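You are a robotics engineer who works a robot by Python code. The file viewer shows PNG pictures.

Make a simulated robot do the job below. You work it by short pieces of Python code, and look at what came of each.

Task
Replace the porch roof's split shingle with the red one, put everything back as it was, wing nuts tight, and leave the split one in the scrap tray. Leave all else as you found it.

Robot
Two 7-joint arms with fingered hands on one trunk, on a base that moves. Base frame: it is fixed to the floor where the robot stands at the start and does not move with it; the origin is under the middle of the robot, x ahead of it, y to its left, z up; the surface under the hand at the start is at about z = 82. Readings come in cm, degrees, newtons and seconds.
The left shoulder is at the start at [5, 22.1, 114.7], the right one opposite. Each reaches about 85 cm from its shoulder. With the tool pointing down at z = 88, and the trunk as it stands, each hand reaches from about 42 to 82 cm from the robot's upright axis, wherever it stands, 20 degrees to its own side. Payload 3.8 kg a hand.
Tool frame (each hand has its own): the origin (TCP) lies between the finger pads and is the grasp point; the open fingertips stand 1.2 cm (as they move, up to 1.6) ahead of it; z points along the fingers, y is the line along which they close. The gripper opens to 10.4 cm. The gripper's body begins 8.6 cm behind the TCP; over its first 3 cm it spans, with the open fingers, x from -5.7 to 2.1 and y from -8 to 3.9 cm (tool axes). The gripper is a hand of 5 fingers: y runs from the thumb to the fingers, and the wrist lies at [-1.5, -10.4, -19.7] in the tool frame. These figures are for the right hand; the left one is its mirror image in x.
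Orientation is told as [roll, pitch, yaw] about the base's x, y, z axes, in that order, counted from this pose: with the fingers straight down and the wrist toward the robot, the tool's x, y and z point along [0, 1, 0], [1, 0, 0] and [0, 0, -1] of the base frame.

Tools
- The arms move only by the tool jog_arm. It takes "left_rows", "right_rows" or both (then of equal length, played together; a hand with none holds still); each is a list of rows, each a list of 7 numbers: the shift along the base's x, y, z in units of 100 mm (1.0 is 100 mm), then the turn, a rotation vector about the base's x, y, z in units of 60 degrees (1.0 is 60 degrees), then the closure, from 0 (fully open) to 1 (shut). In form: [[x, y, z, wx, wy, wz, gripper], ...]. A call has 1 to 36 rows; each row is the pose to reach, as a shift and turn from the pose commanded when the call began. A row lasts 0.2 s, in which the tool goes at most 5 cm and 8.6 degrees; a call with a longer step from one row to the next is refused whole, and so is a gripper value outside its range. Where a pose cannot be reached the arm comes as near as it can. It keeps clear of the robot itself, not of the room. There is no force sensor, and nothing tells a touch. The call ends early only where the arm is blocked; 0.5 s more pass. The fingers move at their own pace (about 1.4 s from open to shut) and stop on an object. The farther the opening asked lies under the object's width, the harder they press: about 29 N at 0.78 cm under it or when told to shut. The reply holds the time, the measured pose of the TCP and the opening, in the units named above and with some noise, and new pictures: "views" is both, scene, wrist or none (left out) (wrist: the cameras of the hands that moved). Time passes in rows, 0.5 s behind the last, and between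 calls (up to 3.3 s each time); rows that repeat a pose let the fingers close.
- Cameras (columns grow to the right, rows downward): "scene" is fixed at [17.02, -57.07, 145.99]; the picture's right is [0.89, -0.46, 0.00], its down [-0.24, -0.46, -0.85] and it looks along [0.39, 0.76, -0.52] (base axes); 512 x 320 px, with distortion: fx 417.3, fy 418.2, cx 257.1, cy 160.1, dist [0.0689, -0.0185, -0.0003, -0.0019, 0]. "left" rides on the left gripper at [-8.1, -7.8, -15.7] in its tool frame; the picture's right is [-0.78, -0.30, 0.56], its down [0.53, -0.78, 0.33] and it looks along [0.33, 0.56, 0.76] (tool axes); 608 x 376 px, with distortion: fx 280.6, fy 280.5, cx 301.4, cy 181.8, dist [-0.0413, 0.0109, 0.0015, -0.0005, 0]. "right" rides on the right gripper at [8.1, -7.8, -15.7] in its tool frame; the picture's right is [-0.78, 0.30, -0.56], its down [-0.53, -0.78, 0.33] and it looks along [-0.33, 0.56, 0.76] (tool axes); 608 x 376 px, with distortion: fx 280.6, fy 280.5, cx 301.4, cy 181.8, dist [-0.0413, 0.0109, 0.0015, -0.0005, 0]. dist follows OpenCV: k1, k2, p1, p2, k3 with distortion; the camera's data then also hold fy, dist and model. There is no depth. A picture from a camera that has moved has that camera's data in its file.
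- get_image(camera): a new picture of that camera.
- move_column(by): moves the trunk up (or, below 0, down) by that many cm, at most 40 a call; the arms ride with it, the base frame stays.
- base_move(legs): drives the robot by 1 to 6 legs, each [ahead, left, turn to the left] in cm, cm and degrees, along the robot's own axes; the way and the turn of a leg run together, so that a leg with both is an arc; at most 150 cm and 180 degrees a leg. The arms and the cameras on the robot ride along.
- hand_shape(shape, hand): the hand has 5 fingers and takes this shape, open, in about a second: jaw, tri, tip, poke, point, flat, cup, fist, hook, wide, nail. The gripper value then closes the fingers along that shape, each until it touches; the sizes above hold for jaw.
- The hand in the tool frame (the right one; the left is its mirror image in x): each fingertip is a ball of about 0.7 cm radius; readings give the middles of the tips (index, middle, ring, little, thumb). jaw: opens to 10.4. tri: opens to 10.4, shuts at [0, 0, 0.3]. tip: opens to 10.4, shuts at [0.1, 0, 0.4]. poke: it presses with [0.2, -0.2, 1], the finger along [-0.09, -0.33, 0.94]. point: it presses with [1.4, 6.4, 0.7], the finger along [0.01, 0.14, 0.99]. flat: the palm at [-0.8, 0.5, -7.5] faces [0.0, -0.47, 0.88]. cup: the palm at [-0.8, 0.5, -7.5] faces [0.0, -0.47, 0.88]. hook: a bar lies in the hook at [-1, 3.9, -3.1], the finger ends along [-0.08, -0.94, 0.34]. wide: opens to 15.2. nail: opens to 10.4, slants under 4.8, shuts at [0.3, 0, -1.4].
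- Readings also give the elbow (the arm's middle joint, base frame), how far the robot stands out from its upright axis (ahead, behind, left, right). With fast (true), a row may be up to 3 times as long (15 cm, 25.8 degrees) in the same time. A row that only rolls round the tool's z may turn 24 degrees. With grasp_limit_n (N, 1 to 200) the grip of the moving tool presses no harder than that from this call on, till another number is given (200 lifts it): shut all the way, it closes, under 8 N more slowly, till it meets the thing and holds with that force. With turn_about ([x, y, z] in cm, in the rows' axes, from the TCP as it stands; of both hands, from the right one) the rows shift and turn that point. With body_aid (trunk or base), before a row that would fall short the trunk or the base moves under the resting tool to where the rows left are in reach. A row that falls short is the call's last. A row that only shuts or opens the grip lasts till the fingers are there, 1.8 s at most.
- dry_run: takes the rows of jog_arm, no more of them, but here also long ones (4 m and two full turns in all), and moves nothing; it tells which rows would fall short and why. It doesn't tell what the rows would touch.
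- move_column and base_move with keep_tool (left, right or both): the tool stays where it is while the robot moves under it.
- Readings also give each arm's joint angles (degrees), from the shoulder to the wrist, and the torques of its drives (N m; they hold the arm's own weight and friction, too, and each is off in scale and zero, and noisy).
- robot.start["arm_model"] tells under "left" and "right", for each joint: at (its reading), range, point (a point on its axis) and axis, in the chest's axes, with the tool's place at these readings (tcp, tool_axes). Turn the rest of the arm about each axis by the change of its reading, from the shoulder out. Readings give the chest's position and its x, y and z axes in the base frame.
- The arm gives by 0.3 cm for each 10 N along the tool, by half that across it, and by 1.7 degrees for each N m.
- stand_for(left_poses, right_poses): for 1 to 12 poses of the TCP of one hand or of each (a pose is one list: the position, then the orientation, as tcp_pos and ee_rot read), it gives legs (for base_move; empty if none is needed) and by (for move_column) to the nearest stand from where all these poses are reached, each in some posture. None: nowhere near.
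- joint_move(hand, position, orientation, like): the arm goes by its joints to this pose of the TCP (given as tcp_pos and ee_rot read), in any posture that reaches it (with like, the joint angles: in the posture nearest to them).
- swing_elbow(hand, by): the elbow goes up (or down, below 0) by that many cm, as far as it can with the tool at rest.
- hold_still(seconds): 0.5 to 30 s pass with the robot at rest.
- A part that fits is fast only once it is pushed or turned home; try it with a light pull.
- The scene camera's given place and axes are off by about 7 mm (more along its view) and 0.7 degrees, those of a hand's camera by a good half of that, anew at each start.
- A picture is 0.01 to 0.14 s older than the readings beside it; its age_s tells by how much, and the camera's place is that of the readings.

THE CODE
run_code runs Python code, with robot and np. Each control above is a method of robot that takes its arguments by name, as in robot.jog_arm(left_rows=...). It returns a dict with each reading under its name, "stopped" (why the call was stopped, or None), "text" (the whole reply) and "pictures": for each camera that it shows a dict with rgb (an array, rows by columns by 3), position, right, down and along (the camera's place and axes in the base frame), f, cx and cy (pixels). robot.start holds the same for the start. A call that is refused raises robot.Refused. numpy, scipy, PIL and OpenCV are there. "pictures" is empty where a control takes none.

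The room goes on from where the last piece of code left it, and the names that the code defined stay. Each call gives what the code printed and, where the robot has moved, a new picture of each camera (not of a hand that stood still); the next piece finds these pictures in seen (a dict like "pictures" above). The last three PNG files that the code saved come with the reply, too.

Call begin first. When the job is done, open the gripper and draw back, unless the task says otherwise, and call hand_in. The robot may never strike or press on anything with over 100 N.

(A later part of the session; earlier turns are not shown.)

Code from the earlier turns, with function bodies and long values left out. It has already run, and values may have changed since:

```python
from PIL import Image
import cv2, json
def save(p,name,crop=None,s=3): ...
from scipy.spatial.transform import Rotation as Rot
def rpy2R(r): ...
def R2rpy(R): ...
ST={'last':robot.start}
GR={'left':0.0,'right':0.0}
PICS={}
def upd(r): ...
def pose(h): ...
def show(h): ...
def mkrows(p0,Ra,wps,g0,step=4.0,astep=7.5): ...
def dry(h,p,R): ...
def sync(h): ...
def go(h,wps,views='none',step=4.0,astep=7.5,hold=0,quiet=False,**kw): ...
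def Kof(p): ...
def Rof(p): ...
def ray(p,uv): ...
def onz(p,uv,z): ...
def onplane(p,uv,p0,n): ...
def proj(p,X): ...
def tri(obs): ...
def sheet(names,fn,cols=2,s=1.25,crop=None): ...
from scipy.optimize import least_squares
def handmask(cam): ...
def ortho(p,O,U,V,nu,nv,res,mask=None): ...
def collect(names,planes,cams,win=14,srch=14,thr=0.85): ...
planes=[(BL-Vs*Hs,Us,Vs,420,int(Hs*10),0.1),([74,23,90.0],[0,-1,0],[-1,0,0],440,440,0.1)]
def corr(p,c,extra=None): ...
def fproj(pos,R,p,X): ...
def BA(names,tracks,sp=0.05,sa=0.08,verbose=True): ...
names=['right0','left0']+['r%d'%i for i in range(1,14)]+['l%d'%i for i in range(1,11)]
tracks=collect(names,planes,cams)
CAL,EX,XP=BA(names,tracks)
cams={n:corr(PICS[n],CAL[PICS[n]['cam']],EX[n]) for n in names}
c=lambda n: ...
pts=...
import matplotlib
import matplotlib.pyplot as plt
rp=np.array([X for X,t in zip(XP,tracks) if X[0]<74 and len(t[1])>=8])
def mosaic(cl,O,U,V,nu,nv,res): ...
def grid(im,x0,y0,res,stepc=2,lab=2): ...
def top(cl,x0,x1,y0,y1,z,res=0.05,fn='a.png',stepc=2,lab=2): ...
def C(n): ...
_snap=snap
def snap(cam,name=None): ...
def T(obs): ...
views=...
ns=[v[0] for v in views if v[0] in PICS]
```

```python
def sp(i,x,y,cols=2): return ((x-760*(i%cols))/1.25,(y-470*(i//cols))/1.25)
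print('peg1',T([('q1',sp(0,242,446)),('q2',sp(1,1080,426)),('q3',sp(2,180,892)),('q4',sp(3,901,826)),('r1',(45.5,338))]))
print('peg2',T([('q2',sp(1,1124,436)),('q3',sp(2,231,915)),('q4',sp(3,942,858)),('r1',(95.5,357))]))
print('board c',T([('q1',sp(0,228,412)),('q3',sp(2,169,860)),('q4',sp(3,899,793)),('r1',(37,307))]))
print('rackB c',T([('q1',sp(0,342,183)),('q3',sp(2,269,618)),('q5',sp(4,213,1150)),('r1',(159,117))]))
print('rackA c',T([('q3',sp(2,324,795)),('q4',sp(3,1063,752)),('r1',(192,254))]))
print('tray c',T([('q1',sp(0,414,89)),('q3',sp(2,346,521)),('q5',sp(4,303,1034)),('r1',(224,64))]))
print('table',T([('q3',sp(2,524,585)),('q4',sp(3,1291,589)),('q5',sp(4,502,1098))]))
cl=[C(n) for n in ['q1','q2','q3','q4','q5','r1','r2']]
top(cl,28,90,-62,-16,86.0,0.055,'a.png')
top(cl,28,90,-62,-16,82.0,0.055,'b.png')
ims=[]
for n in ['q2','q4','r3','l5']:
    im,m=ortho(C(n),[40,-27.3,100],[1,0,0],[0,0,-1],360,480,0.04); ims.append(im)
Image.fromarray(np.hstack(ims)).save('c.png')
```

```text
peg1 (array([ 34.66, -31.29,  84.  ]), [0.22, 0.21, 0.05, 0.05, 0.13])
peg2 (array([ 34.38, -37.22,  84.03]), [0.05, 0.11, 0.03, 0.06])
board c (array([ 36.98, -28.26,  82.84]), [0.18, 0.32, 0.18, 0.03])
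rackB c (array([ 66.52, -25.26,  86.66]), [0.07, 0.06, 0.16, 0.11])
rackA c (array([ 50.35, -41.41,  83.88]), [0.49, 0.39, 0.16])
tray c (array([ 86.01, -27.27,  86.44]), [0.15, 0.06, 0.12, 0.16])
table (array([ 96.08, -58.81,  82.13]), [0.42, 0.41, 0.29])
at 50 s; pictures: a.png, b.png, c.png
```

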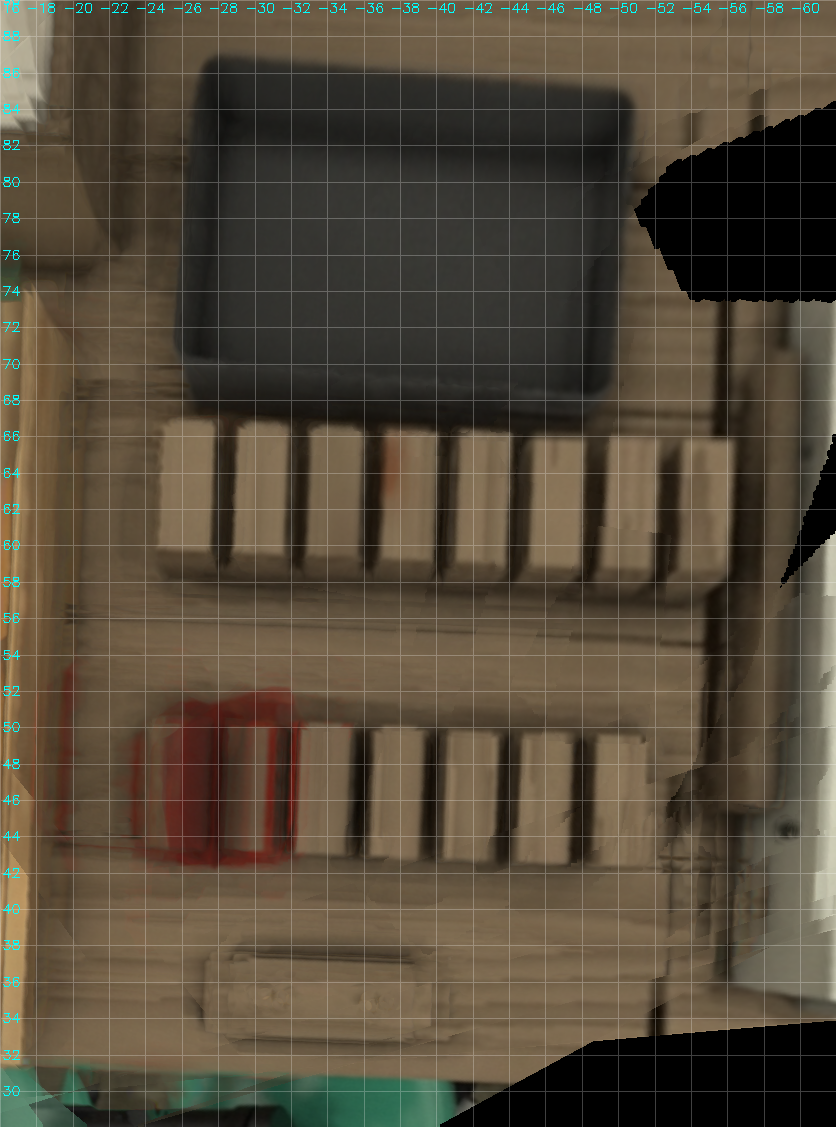

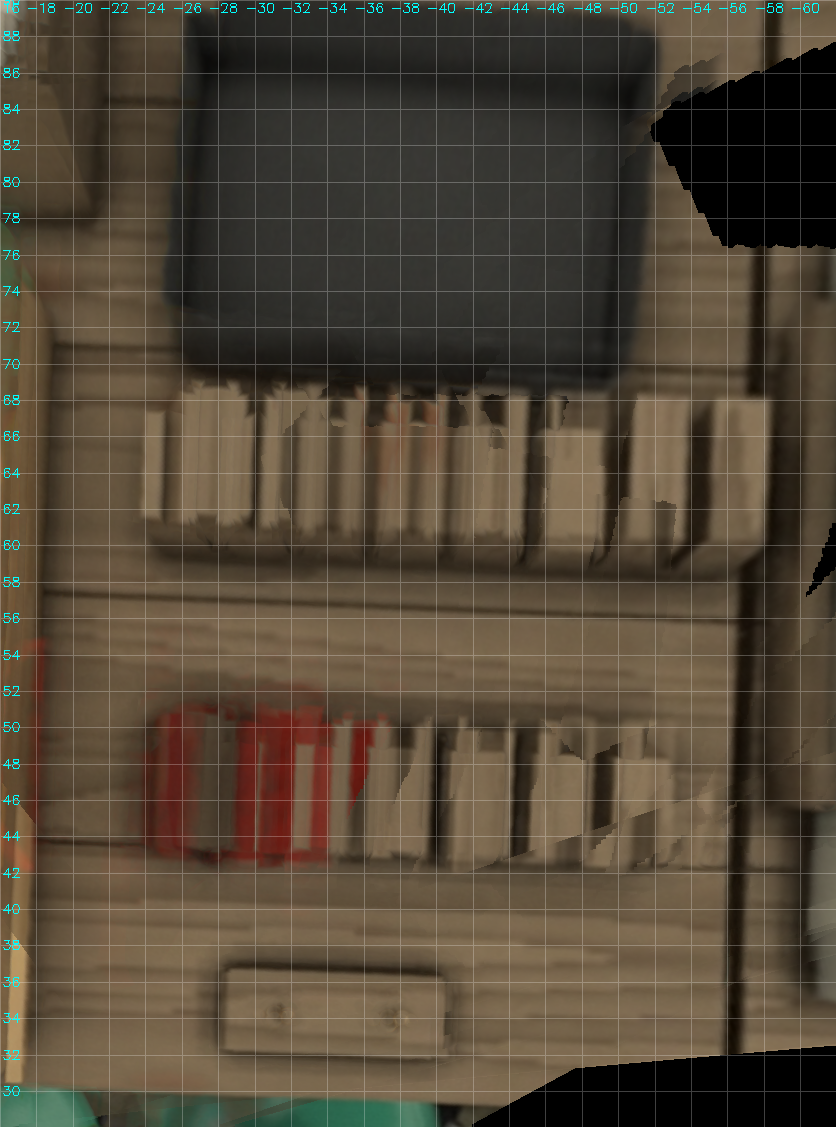

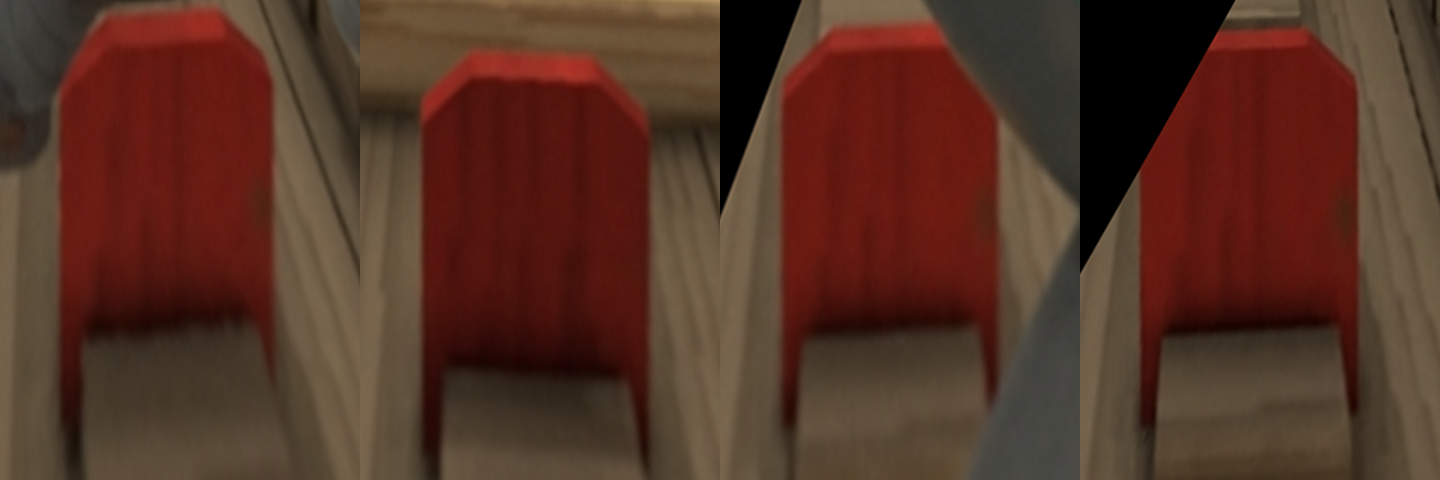

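```python
AM=robot.start['arm_model']
def chest(r=None):
    r=r or ST['last']; return np.array(r['chest position'],float),np.array(r['chest axes'],float).T
def fk(h,q,ch=None,full=False):
    m=AM[h];cp,cR=ch or chest()
    R=np.eye(3);t=np.zeros(3);pts=[];axs=[]
    for i in range(7):
        a=np.array(m['axis'][i]);a=a/np.linalg.norm(a);pt=np.array(m['point'][i])
        pts.append(cp+cR@(R@pt+t));axs.append(cR@R@a)
        Ri=Rot.from_rotvec(a*np.radians(q[i]-m['at'][i])).as_matrix()
        t=R@(pt-Ri@pt)+t;R=R@Ri
    p=cp+cR@(R@np.array(m['tcp'])+t);Rt=cR@R@np.array(m['tool_axes']).T
    return (p,Rt,np.array(pts),np.array(axs)) if full else (p,Rt)
for h in('left','right'):
    p,R=fk(h,ST['last'][h+'_joint angles']);print(p.round(2),R2rpy(R).round(1));show(h)
def ik(h,p,R,q0,ch=None,marg=3,it=60):
    rg=np.array(AM[h]['range'],float);lo=rg[:,0]+marg;hi=rg[:,1]-marg
    q=np.clip(np.array(q0,float),lo,hi);p=np.array(p,float)
    for _ in range(it):
        pp,RR,pts,axs=fk(h,q,ch,True)
        e=np.r_[p-pp,20*Rot.from_matrix(R@RR.T).as_rotvec()]
        if np.linalg.norm(e)<0.03: break
        J=np.vstack([np.cross(axs,pp-pts).T,20*axs.T])
        free=np.ones(7,bool)
        for _ in range(4):
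            Jf=J*free;dq=np.degrees(Jf.T@np.linalg.solve(Jf@Jf.T+1.0*np.eye(6),e))
            bad=((q<=lo+1e-6)&(dq<0))|((q>=hi-1e-6)&(dq>0))
            if not bad.any(): break
            free&=~bad
        dq*=min(1,20/np.abs(dq).max()) if np.abs(dq).max()>0 else 1
        q=np.clip(q+dq,lo,hi)
    return q,np.linalg.norm(e)
def yawrange(h,p,q0):
    out=[]
    q0,e=ik(h,p,rpy2R([0,0,0]),q0)
    for sg in(1,-1):
        q=q0;y=0
        while abs(y)<200:
            q2,e=ik(h,p,rpy2R([0,0,y+sg*5]),q)
            if e>0.1:break
            q=q2;y+=sg*5
        out.append((y,q.round()))
    return out
NR=np.array([70.12,-10.94,91.4]);NL=np.array([70.98,13.06,91.5])
for h in('right','left'):
    for N in(NR,NL,[34.6,-31.3,85]): print(h,N,yawrange(h,N,AM[h]['at']))
# scene calibration
sp3=np.array([[70.12,-10.94,91.39],[70.98,13.06,91.54],[78.49,-20.78,91.3],[79.26,21.12,92.08],[33.92,22.35,89.06]])
sp2=np.array([(376,225),(313.5,168),(443,240),(322.5,145),(157,195)])
f=lambda c:np.r_[(proj(corr(PICS['scene0'],c),sp3)-sp2).ravel(),c/1.0]
CAL['scene']=least_squares(f,np.zeros(6)).x;print(CAL['scene'],f(CAL['scene']).round(1))
cams={n:C(n) for n in names+['scene0','s1']}
tracks2=collect(names+['scene0','s1'],planes,cams)
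CAL2,EX2,XP2=BA(names+['scene0','s1'],tracks2)
```

```text
[ 51.88  24.83 112.08] [-0.1  0.1  0.2]
left t 50.1 [51.86, 24.86, 112.15] [-0.1, 0.0, 0.2] w 10.37 q [108.6, 65.0, -76.0, 110.7, 76.7, -85.0, 45.2] elb [19.19, 47.37, 119.59]
[ 49.98 -15.05 104.13] [-20.1   9.8  -9.9]
right t 50.1 [49.95, -14.99, 103.93] [-20.1, 9.9, -9.9] w 10.38 q [114.1, 37.7, -94.8, 105.3, 72.6, -101.0, 65.2] elb [28.25, -37.46, 122.98]
right [ 70.12 -10.94  91.4 ] [(60, array([ 81.,   6., -32.,  27.,  62., -74., -54.])), (-60, array([ 85., -12., -39.,  18.,  -1., -88.,  83.]))]
right [70.98 13.06 91.5 ] [(0, array([ 92., -20., -90.,  20.,  58., -54.,  50.])), (0, array([ 92., -20., -90.,  20.,  58., -54.,  50.]))]
right [34.6, -31.3, 85] [(0, array([-30.,  45.,  25., 141.,  40., -70.,  22.])), (0, array([-30.,  45.,  25., 141.,  40., -70.,  22.]))]
left [ 70.12 -10.94  91.4 ] [(0, array([ 92., -20., -90.,  18.,  60., -56.,  47.])), (0, array([ 92., -20., -90.,  18.,  60., -56.,  47.]))]
left [70.98 13.06 91.5 ] [(60, array([ 88., -12., -41.,  11.,   2., -83.,  82.])), (-55, array([ 81.,   8., -33.,  28.,  62., -72., -51.]))]
left [34.6, -31.3, 85] [(0, array([  72.,  -20.,  -93.,   75.,   30., -100.,  102.])), (0, array([  72.,  -20.,  -93.,   75.,   30., -100.,  102.]))]
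[ 0.67300484  0.51252832 -1.70176462  0.51153147  0.7217831  -0.27170673] [-0.3 -0.8 -0.7 -0.7  1.1  1.5 -1.  -0.5  0.6  0.3  0.7  0.5 -1.7  0.5
  0.7 -0.3]
code8:33: RuntimeWarning: overflow encountered in scalar negative
  for ref in sorted(names,key=lambda n:-ors[n][1].sum()):
px err median 0.17 90% 1.53
right [-0.019  0.202 -0.193 -0.032 -0.042 -0.454] +- [0.031 0.031 0.047 0.044 0.042 0.052]
left [-0.017  0.181  0.145  0.08   0.068 -0.181] +- [0.033 0.032 0.047 0.046 0.044 0.054]
scene [ 0.649  0.409 -1.223  0.398  0.796 -0.052] +- [0.1   0.098 0.108 0.077 0.083 0.076]
per image rms [0.046 0.044 0.045 0.039 0.041 0.059]
at 50 s; pictures: none, as the robot has not moved
```

```python
CAL,EX=CAL2,EX2
for ys in([-90,-45,0,45,90],[-60,0,60,120],[-120,-60,0,60]):
    r=robot.stand_for(right_poses=[[70.1,-10.9,92,0,0,y] for y in ys]);print(ys,r['text'])
    r=robot.stand_for(left_poses=[[71,13,92,0,0,y] for y in ys]);print(ys,r['text'])
cp,cR=chest()
for d in([5,0,0],[10,0,0],[10,0,10],[10,10,0],[15,0,0],[10,0,-5]):
    ch=(cp+d,cR);out=[]
    q0,e=ik('right',NR,rpy2R([0,0,0]),AM['right']['at'],ch)
    for sg in(1,-1):
        q=q0;y=0
        while abs(y)<200:
            q2,e=ik('right',NR,rpy2R([0,0,y+sg*5]),q,ch)
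            if e>0.1:break
            q=q2;y+=sg*5
        out.append((y,q.round()))
    print(d,out)
print(ST['last']['trunk travel left (down, up)'],ST['last']['chest position'],ST['last']['stands out'])
```

```text
[-90, -45, 0, 45, 90] legs: [[15.0, 7.5, 0.0]]
by: -10.0
[-90, -45, 0, 45, 90] legs: [[15.0, 0.0, 0.0]]
by: -10.0
[-60, 0, 60, 120] legs: [[15.0, 7.5, 0.0], [0.0, 0.0, 15.0]]
by: 0.0
[-60, 0, 60, 120] legs: [[15.0, -7.5, 0.0], [0.0, 0.0, -15.0]]
by: 0.0
[-120, -60, 0, 60] legs: [[15.0, 7.5, 0.0], [0.0, 0.0, 15.0]]
by: 0.0
[-120, -60, 0, 60] legs: [[15.0, 0.0, 0.0], [0.0, 0.0, -15.0]]
by: 0.0
[5, 0, 0] [(90, array([ 84.,   6., -36.,  21.,  73., -89., -83.])), (-85, array([  82.,  -14.,  -34.,   22.,   -7., -106.,  104.]))]
[10, 0, 0] [(120, array([  86.,    4.,  -43.,   19.,   78., -104., -106.])), (-70, array([  53.,  -17.,  -14.,   68.,  -42., -112.,   74.]))]
[10, 0, 10] [(110, array([  77.,    5.,  -45.,   18.,   80.,  -91., -104.])), (-105, array([  77.,  -18.,  -23.,   11.,  -14., -104.,  126.]))]
[10, 10, 0] [(115, array([  82.,   16.,  -38.,   25.,   76., -108., -107.])), (-95, array([  59.,  -20.,    9.,   62.,  -61., -112.,   81.]))]
[15, 0, 0] [(170, array([ 100.,   -1., -128.,   21.,  144., -112., -150.])), (-60, array([  40.,  -18.,  -16.,   90.,  -47., -112.,   59.]))]
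[10, 0, -5] [(120, array([  88.,    5.,  -40.,   23.,   77., -109., -101.])), (-115, array([ 105.,  -13., -136.,   18.,  114., -112.,  137.]))]
[-23.5, 22.2] [0.8, -0.02, 116.45] [59.4, 31.6, 54.5, 44.1]
at 50 s; pictures: scene
```

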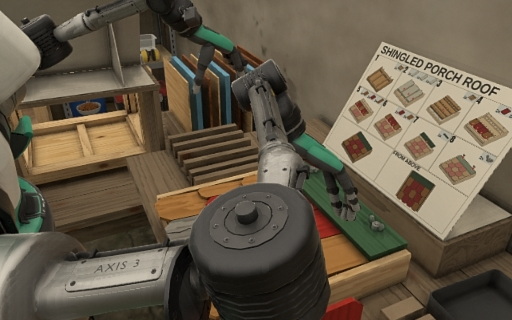

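```python
views=[('g1',[52,-12,108],[10,20,60]),('g2',[52,-10,108],[0,25,100]),('g3',[45,-10,104],[30,10,60])]
for n,p_,o in views:
    t=dry('right',p_,rpy2R(o))
    if not t.startswith('every'): print(n,t[:400]); continue
    r=go('right',(p_,rpy2R(o),None),hold=1)
    p=snap('right',n)
ns=[v[0] for v in views if v[0] in PICS]
sheet(ns,'b.png')
```

```text
right t 52.6 [52.04, -12.01, 108.12] [10.2, 20.1, 60.1] w 10.38 q [106.4, 35.3, -80.0, 77.4, 106.9, -91.9, -9.9] elb [29.94, -36.68, 120.29]
   err [ 0.04 -0.01  0.12] [0.  0.2 0. ]
right t 54.7 [52.09, -9.99, 108.13] [-0.1, 25.0, 99.9] w 10.38 q [108.1, 27.8, -80.1, 76.6, 105.0, -98.4, -47.6] elb [31.51, -33.13, 120.81]
   err [0.09 0.01 0.13] [ 0.  -0.1 -0.1]
right t 57.0 [45.1, -9.99, 104.05] [30.1, 9.8, 60.1] w 10.38 q [93.8, 49.3, -75.2, 94.0, 119.9, -80.0, -2.6] elb [25.89, -42.36, 115.29]
   err [0.1  0.01 0.05] [ 0.2 -0.   0.1]
at 57 s; pictures: scene, right, b.png
```

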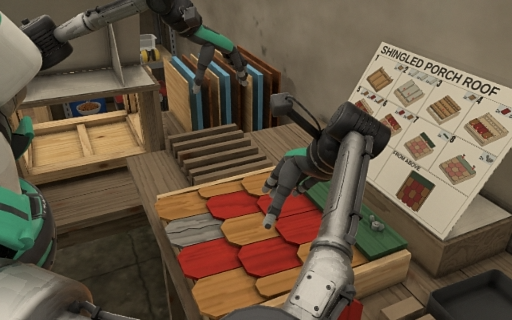

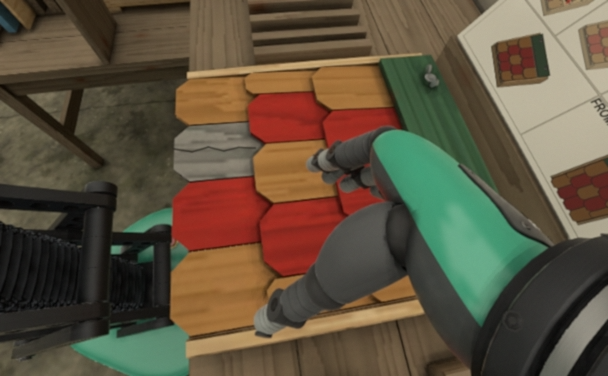

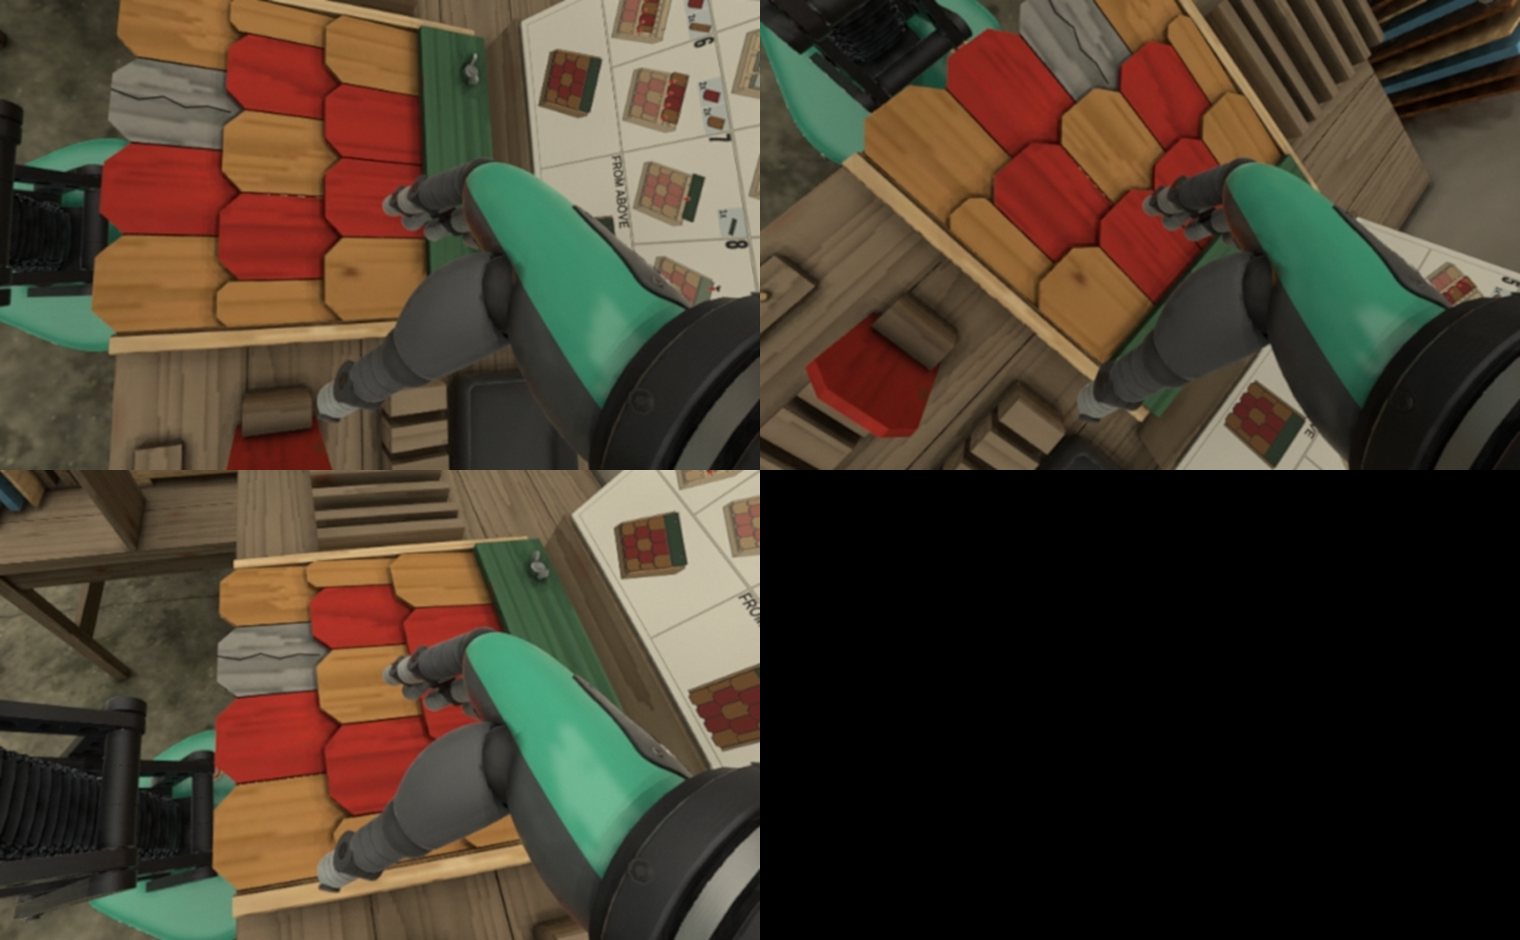

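```python
print('knee',T([('g3',(101,186)),('g1',(4,86))]))
print('low bar',T([('g3',(162,230)),('g1',sp(0,92,168))]))
save(PICS['g3'],'a.png',(0,100,300,376),4); save(PICS['g2'],'b.png',(0,0,300,200),4)
```

```text
knee (array([13.6 , 12.25, 74.67]), [0.33, 0.33])
low bar (array([12.25, 12.14, 46.2 ]), [0.81, 0.81])
at 57 s; pictures: a.png, b.png
```

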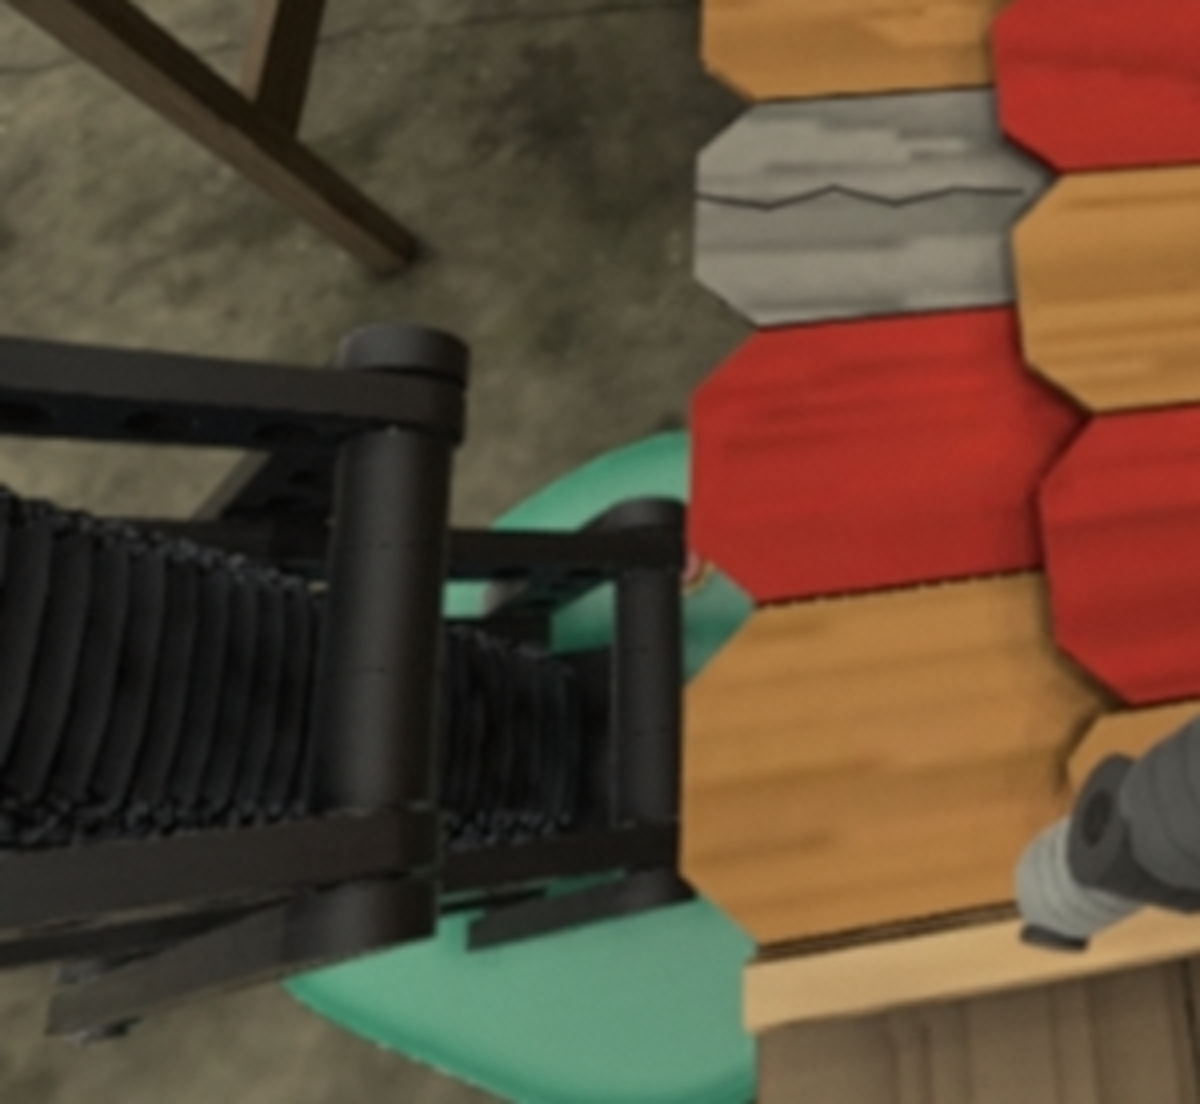

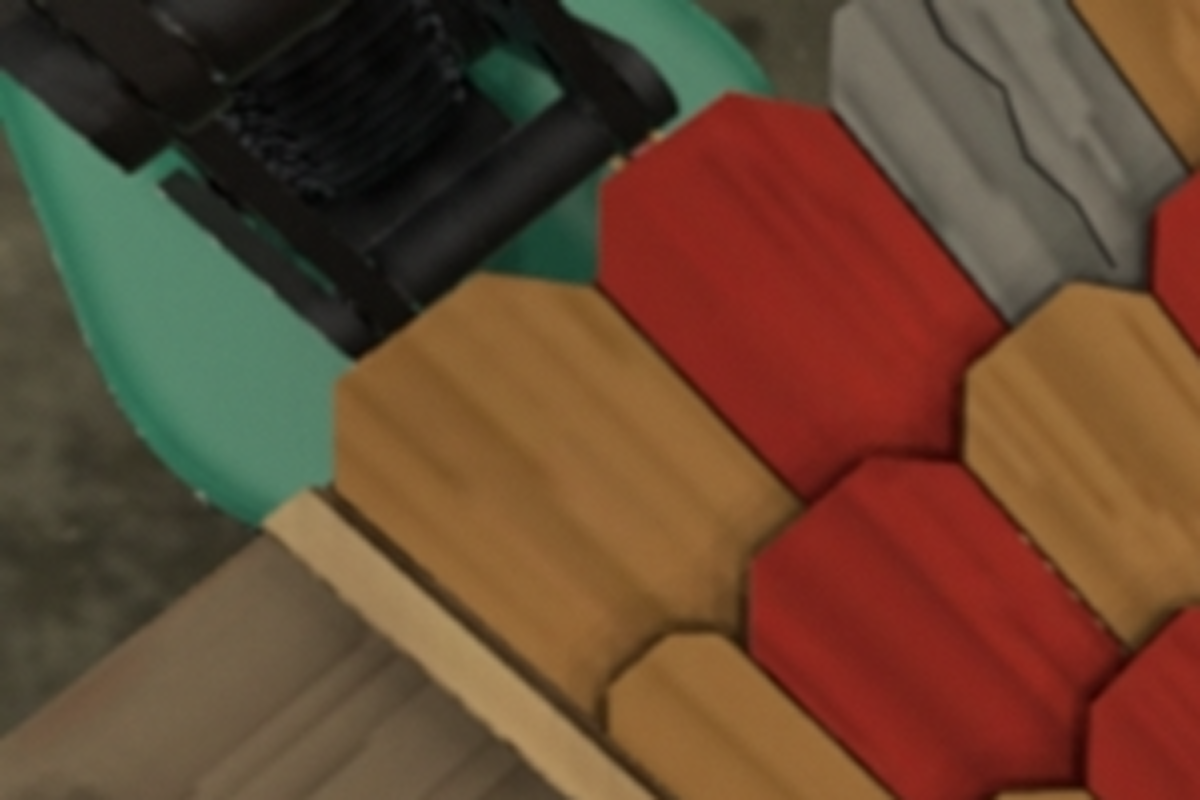

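```python
r=go('right',([50,-18,108],rpy2R([0,0,0]),None))
r=upd(robot.base_move(legs=[[9,0,0]])); print(r['text'])
sync('left');sync('right')
```

```text
right t 59.1 [50.14, -17.98, 108.2] [0.2, -0.4, 0.0] w 10.38 q [108.4, 59.8, -81.3, 118.6, 71.8, -83.7, 58.8] elb [21.62, -45.84, 119.38]
   err [0.14 0.02 0.2 ] [ 0.2 -0.4  0. ]
time: 60.7
left_tcp_pos: [60.6, 24.85, 112.15]
left_ee_rot: [-0.1, -0.1, 0.2]
left_grip_width: 10.38
left_shape: jaw
left_fingertips: [[-0.55, 5.84, 0.34], [1.09, 5.93, 0.38], [2.78, 5.99, 0.03], [4.32, 5.81, -1.86], [0.03, -5.94, 0.24]]
left_joint angles: [109.0, 65.1, -76.4, 110.7, 76.8, -84.9, 45.2]
left_joint torques: [11.16, -0.41, 6.79, -0.79, -0.7, 0.62, -0.01]
left_elbow: [28.16, 47.45, 119.63]
right_tcp_pos: [59.11, -18.07, 108.19]
right_ee_rot: [0.1, -0.5, 0.3]
right_grip_width: 10.38
right_shape: jaw
right_fingertips: [[0.55, 5.75, 0.29], [-1.09, 5.94, 0.4], [-2.8, 5.84, 0.02], [-4.31, 5.66, -1.87], [0.03, -5.9, 0.12]]
right_joint angles: [108.4, 59.8, -81.3, 118.5, 71.9, -83.7, 58.5]
right_joint torques: [10.51, -0.87, 7.26, -1.57, -0.71, 0.5, 0.0]
right_elbow: [30.4, -45.89, 119.3]
trunk travel left (down, up): [-23.6, 22.0]
robot x, y, heading: [8.93, 0.28, 0.1]
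stands out: [59.3, 35.9, 54.5, 52.7]
chest position: [9.65, -0.1, 116.4]
chest axes: [[0.992, 0.0, -0.1264], [0.0, 1.0, 0.0], [0.1264, 0.0, 0.992]]
at 61 s; pictures: scene, right, left
```

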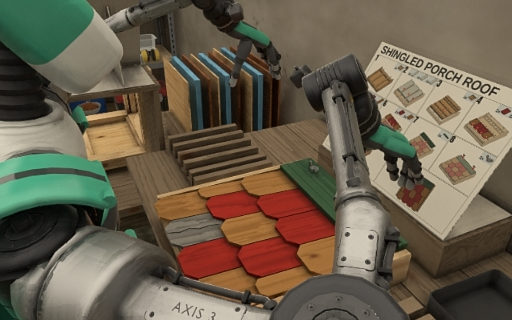

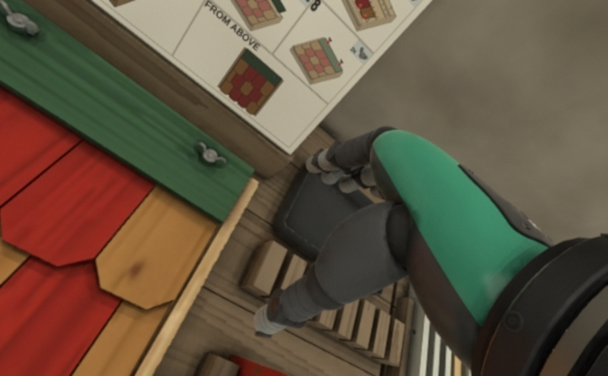

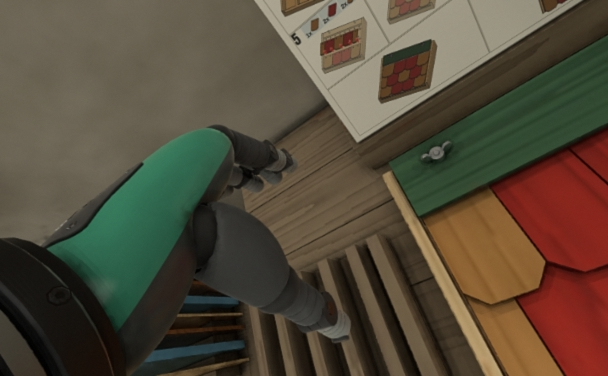

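```python
def shape(h,s):
    r=upd(robot.hand_shape(shape=s,hand=h)); GR[h]=0.0; return r
def grip(h,g,hold=0,**kw):
    return go(h,(None,None,g),hold=hold,quiet=True,**kw)
FT={}
for s in ['wide','tri','nail','jaw','tip']:
    shape('right',s); ps=[]
    for g in [0,0.2,0.4,0.6,0.8,1.0]:
        r=grip('right',g); FT[s,g]=r['right_fingertips']
        print(s,g,r['right_grip_width'],r['right_fingertips'])
        if g in(0,0.6): snap('right',f'h_{s}_{g}')
    grip('right',0.0)
sheet([f'h_{s}_{g}' for s in ['wide','tri','nail','tip'] for g in (0,0.6)],'a.png',cols=4,s=1.0,crop=(200,60,608,376))
```

```text
wide 0 15.17 [[0.6, 8.21, -1.54], [-1.1, 8.33, -1.29], [-2.8, 8.39, -1.74], [-4.49, 7.69, -3.69], [-0.04, -8.39, -1.66]]
wide 0.2 12.14 [[0.6, 6.63, -0.25], [-1.05, 6.69, 0.07], [-2.73, 6.78, -0.52], [-4.31, 6.5, -2.51], [-0.02, -6.75, -0.3]]
wide 0.4 9.24 [[0.6, 4.98, 0.51], [-1.13, 5.12, 0.41], [-2.68, 5.37, 0.01], [-4.16, 5.09, -1.57], [-0.02, -4.88, 0.37]]
wide 0.6 6.03 [[0.54, 3.68, 0.39], [-1.15, 3.65, 0.38], [-2.72, 3.82, -0.01], [-4.08, 3.42, -1.05], [0.02, -3.89, 0.37]]
wide 0.8 2.98 [[0.53, 2.22, 0.41], [-1.11, 2.13, 0.3], [-2.71, 2.28, 0.02], [-4.31, 2.49, -1.14], [-0.03, -2.22, 0.32]]
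wide 1.0 0.0 [[0.56, 0.57, 0.38], [-1.06, 0.27, 0.34], [-2.71, 0.28, 0.17], [-4.21, 0.59, -1.23], [0.0, -0.17, 0.25]]
tri 0 9.97 [[0.87, 5.94, 0.3], [-0.93, 5.92, 0.37], [-2.55, -0.73, -5.54], [-3.62, -0.75, -6.11], [-0.07, -6.01, 0.04]]
tri 0.2 7.97 [[0.82, 4.58, 0.37], [-0.9, 4.6, 0.42], [-2.5, -0.68, -5.61], [-3.67, -0.8, -6.14], [0.01, -4.37, 0.43]]
tri 0.4 6.16 [[0.79, 3.82, 0.47], [-0.83, 3.9, 0.49], [-2.5, -0.64, -5.51], [-3.61, -0.79, -6.28], [0.05, -3.89, 0.24]]
tri 0.6 4.11 [[0.85, 2.7, 0.37], [-1.0, 2.77, 0.47], [-2.5, -0.64, -5.51], [-3.73, -0.84, -6.22], [0.03, -2.86, 0.36]]
tri 0.8 1.96 [[0.78, 1.67, 0.44], [-0.86, 1.71, 0.44], [-2.5, -0.64, -5.51], [-3.6, -0.81, -6.19], [-0.03, -1.81, 0.32]]
tri 1.0 0.02 [[0.84, 0.34, 0.4], [-0.92, 0.27, 0.31], [-2.46, -0.78, -5.62], [-3.68, -0.86, -6.32], [-0.04, -0.51, 0.34]]
nail 0 10.4 [[0.04, 5.93, 0.22], [-0.88, -0.42, -4.7], [-2.46, -0.78, -5.62], [-3.61, -0.86, -6.16], [-0.04, -5.86, 0.16]]
nail 0.2 8.54 [[0.06, 4.74, 0.37], [-0.88, -0.42, -4.7], [-2.52, -0.73, -5.42], [-3.61, -0.86, -6.16], [0.05, -4.94, 0.43]]
nail 0.4 6.19 [[0.01, 3.72, -0.27], [-0.88, -0.42, -4.7], [-2.52, -0.73, -5.42], [-3.68, -0.83, -6.19], [-0.1, -3.95, -0.41]]
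nail 0.6 4.11 [[0.18, 2.82, -1.41], [-0.88, -0.42, -4.7], [-2.52, -0.73, -5.42], [-3.6, -0.73, -6.2], [0.18, -2.79, -1.51]]
nail 0.8 2.08 [[0.26, 1.7, -1.39], [-0.88, -0.42, -4.7], [-2.52, -0.73, -5.42], [-3.6, -0.73, -6.2], [0.2, -1.74, -1.64]]
nail 1.0 0.02 [[0.38, 0.44, -1.29], [-0.88, -0.42, -4.7], [-2.52, -0.73, -5.42], [-3.6, -0.73, -6.2], [0.18, -0.7, -1.39]]
jaw 0 10.11 [[0.6, 5.8, 0.27], [-1.12, 5.87, 0.38], [-2.74, 5.88, -0.02], [-4.35, 5.63, -1.87], [-0.01, -5.87, 0.21]]
jaw 0.2 8.34 [[0.56, 4.77, 0.36], [-1.09, 4.85, 0.42], [-2.66, 4.96, -0.01], [-4.2, 4.97, -1.49], [0.01, -4.7, 0.32]]
jaw 0.4 6.35 [[0.6, 3.79, 0.36], [-1.05, 3.75, 0.45], [-2.66, 3.89, 0.11], [-4.23, 4.09, -1.21], [-0.01, -3.96, 0.27]]
jaw 0.6 4.08 [[0.56, 2.75, 0.38], [-1.13, 2.74, 0.4], [-2.72, 2.92, -0.03], [-4.15, 3.09, -1.2], [0.02, -2.8, 0.37]]
jaw 0.8 1.98 [[0.58, 1.62, 0.35], [-1.07, 1.65, 0.43], [-2.73, 1.88, -0.01], [-4.31, 2.11, -1.22], [0.08, -1.49, 0.32]]
jaw 1.0 0.0 [[0.53, 0.71, 0.35], [-1.14, 0.3, 0.4], [-2.79, 0.38, -0.11], [-4.26, 0.65, -1.17], [0.08, -0.12, 0.26]]
tip 0 9.72 [[0.02, 5.91, 0.17], [-0.83, -0.39, -4.77], [-2.49, -0.65, -5.48], [-3.65, -0.77, -6.08], [0.01, -5.95, 0.23]]
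tip 0.2 7.97 [[-0.03, 4.97, 0.42], [-0.83, -0.39, -4.77], [-2.5, -0.68, -5.59], [-3.69, -0.86, -6.17], [0.04, -4.85, 0.3]]
tip 0.4 6.18 [[-0.04, 3.76, 0.42], [-0.83, -0.39, -4.77], [-2.43, -0.71, -5.6], [-3.56, -0.81, -6.26], [-0.01, -3.86, 0.26]]
tip 0.6 4.14 [[0.02, 2.64, 0.43], [-0.83, -0.39, -4.77], [-2.47, -0.72, -5.58], [-3.51, -0.82, -6.12], [-0.02, -2.91, 0.26]]
tip 0.8 1.9 [[0.03, 1.66, 0.45], [-0.83, -0.39, -4.77], [-2.46, -0.74, -5.52], [-3.65, -0.72, -6.19], [0.05, -1.93, 0.26]]
tip 1.0 0.0 [[0.42, 0.29, 0.4], [-0.91, -0.42, -4.97], [-2.44, -0.73, -5.88], [-3.55, -0.83, -6.32], [-0.49, 0.0, 0.07]]
at 114 s; pictures: scene, right, a.png
```

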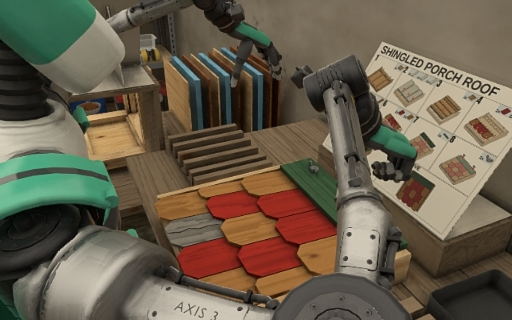

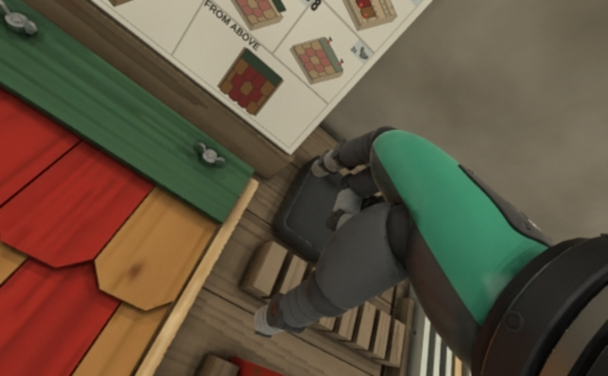

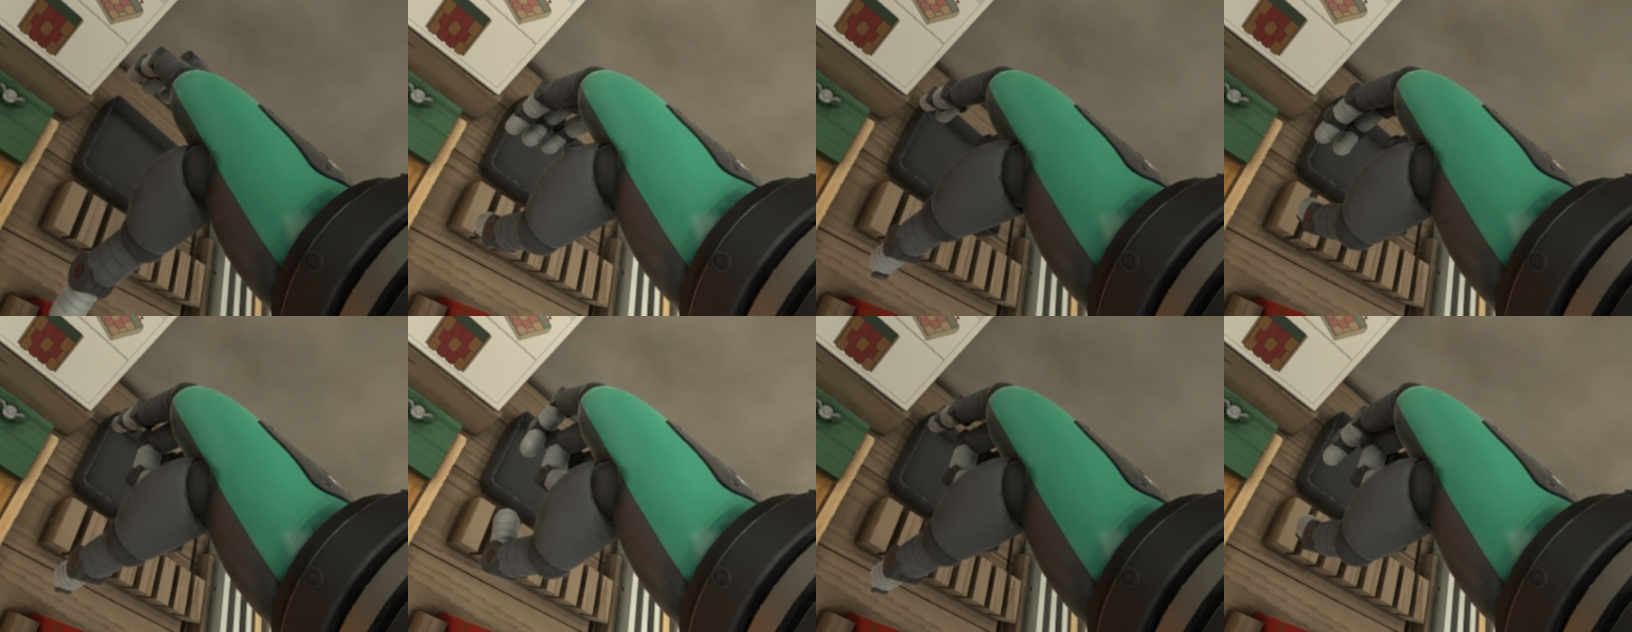

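```python
grip('right',0.5)
r=go('right',([70.1,-10.95,97],rpy2R([0,0,0]),None),hold=1); snap('right','n0')
print([l for l in r['text'].split('\n') if 'allow' in l])
for y in(90,-90): print(y,dry('right',[70.1,-10.95,97],rpy2R([0,0,y]))[:300])
print(proj(C('n0'),NR))
def zoom(p,X,half=40,s=6,marks=None):
    p=C(p) if isinstance(p,str) else p
    uv=proj(p,X)[0];u0,v0=int(uv[0])-half,int(uv[1])-half
    M=np.array([[s,0,-u0*s+ (s-1)/2],[0,s,-v0*s+(s-1)/2]],float)
    im=cv2.warpAffine(p['rgb'],M,(2*half*s,2*half*s),flags=cv2.INTER_CUBIC)
    if marks is not None:
        for m in proj(p,marks):
            c=M@np.r_[m,1];cv2.circle(im,(int(round(c[0])),int(round(c[1]))),2,(0,255,255),-1)
    cv2.putText(im,f'{u0},{v0} x{s}',(3,14),0,0.5,(255,255,0),1)
    return im
def tile(ims,fn,cols=3):
    ims=list(ims)
    while len(ims)%cols: ims.append(np.zeros_like(ims[0]))
    Image.fromarray(np.vstack([np.hstack(ims[i:i+cols]) for i in range(0,len(ims),cols)])).save(fn)
tile([zoom(n,NR,30,8,[NR]) for n in ['n0','r6','r12','l9','l8','q5']],'a.png')
```

```text
right t 119.1 [70.05, -10.94, 96.9] [0.0, 0.1, 0.3] w 5.07 q [98.1, 38.1, -89.3, 93.5, 59.2, -70.9, 60.4] elb [38.32, -37.99, 116.29]
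   err [-0.05  0.01 -0.1 ] [-0.   0.1  0.3]
["right joints allow a turn about the tool's z of: [100.0, -110.0]"]
90 every row is in reach
right fingertips at the last pose, as now bent (base frame): [[70.2, -7.6, 96.7], [71.1, -11.3, 101.8], [72.7, -11.6, 102.6], [73.9, -11.7, 103.2], [70.2, -14.3, 96.8]]
-90 every row is in reach
right fingertips at the last pose, as now bent (base frame): [[70.2, -14.2, 96.7], [69.3, -10.5, 101.8], [67.7, -10.2, 102.6], [66.5, -10.1, 103.2], [70.2, -7.5, 96.8]]
[[261.95949394 242.86756213]]
at 119 s; pictures: scene, right, a.png
```

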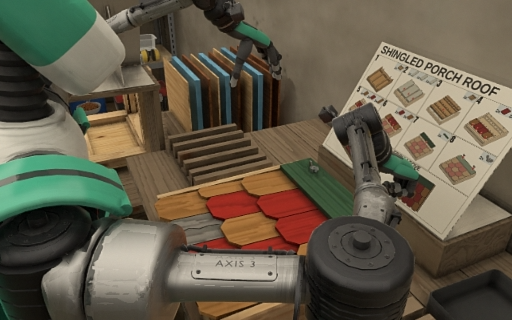

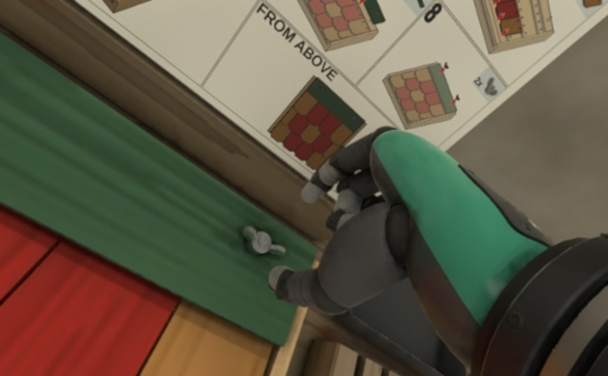

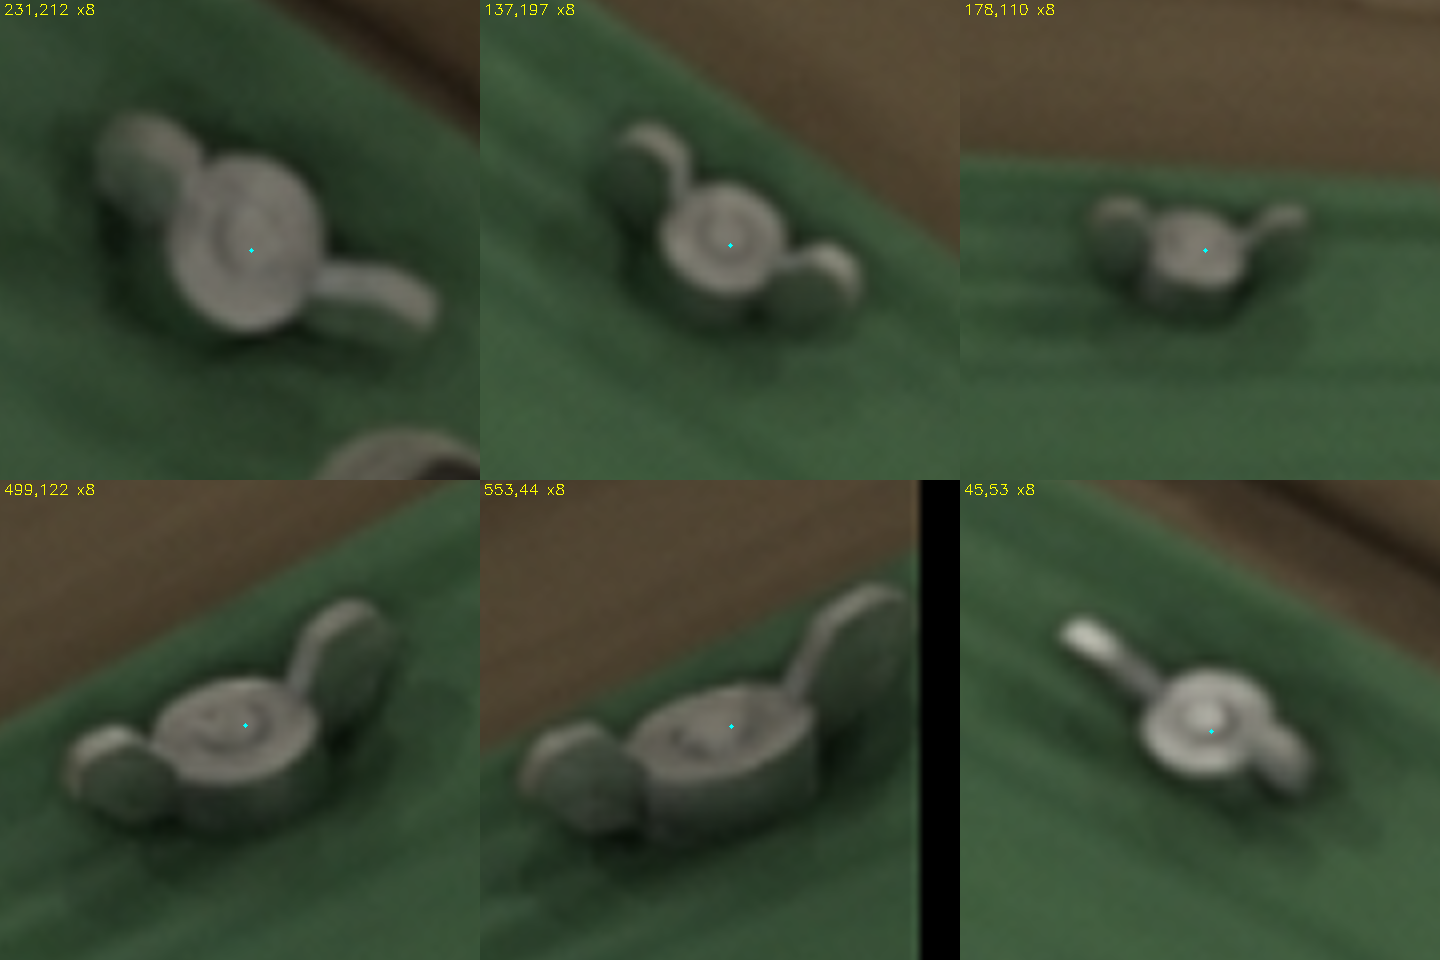

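```python
def zp(u0,v0,s,X,Y,w=480): return (u0+(X%w-(s-1)/2)/s, v0+(Y%w-(s-1)/2)/s)
X,e=T([('n0',zp(231,212,8,246,241)),('r6',zp(137,197,8,723,238)),('r12',zp(178,110,8,1196,248)),('l9',zp(499,122,8,236,730)),('l8',zp(553,44,8,722,733)),('q5',zp(45,53,8,1207,722))]);print(X,e);NR=X
def side(p,c,ang,half=3.5,res=0.0146):
    p=C(p) if isinstance(p,str) else p
    U=np.array([np.cos(np.radians(ang)),np.sin(np.radians(ang)),0]);n=int(2*half/res)
    im,_=ortho(p,np.array(c)-U*half+[0,0,half],U,[0,0,-1],n,n,res)
    ov=im.copy()
    for k in np.arange(-int(half),int(half)+1):
        a=int(round((half+k)/res));col=(255,255,0) if k==0 else (255,255,255)
        cv2.line(ov,(a,0),(a,n),col,1);cv2.line(ov,(0,a),(n,a),col,1)
    return cv2.addWeighted(ov,0.3,im,0.7,0)
def plan(p,c,half=3.5,res=0.0146,ang=0):
    p=C(p) if isinstance(p,str) else p
    n=int(2*half/res);ex=np.array([np.cos(np.radians(ang)),np.sin(np.radians(ang)),0]);ey=np.cross([0,0,1],ex)
    im,_=ortho(p,np.array(c)+ex*half+ey*half,-ey,-ex,n,n,res)
    ov=im.copy()
    for k in np.arange(-int(half),int(half)+1):
        a=int(round((half+k)/res));col=(255,255,0) if k==0 else (255,255,255)
        cv2.line(ov,(a,0),(a,n),col,1);cv2.line(ov,(0,a),(n,a),col,1)
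    return cv2.addWeighted(ov,0.3,im,0.7,0)
tile([side(n,NR,-92) for n in ['r12','l9','l8']]+[plan(n,NR) for n in['n0','q5','r6']],'a.png')
tile([side(n,NL,-92) for n in ['r13','r5','l7']]+[plan(n,NL) for n in['l2','r7','l1']],'b.png')
```

```text
[ 70.18 -10.82  91.36] [0.04, 0.02, 0.03, 0.03, 0.05, 0.06]
at 119 s; pictures: a.png, b.png
```

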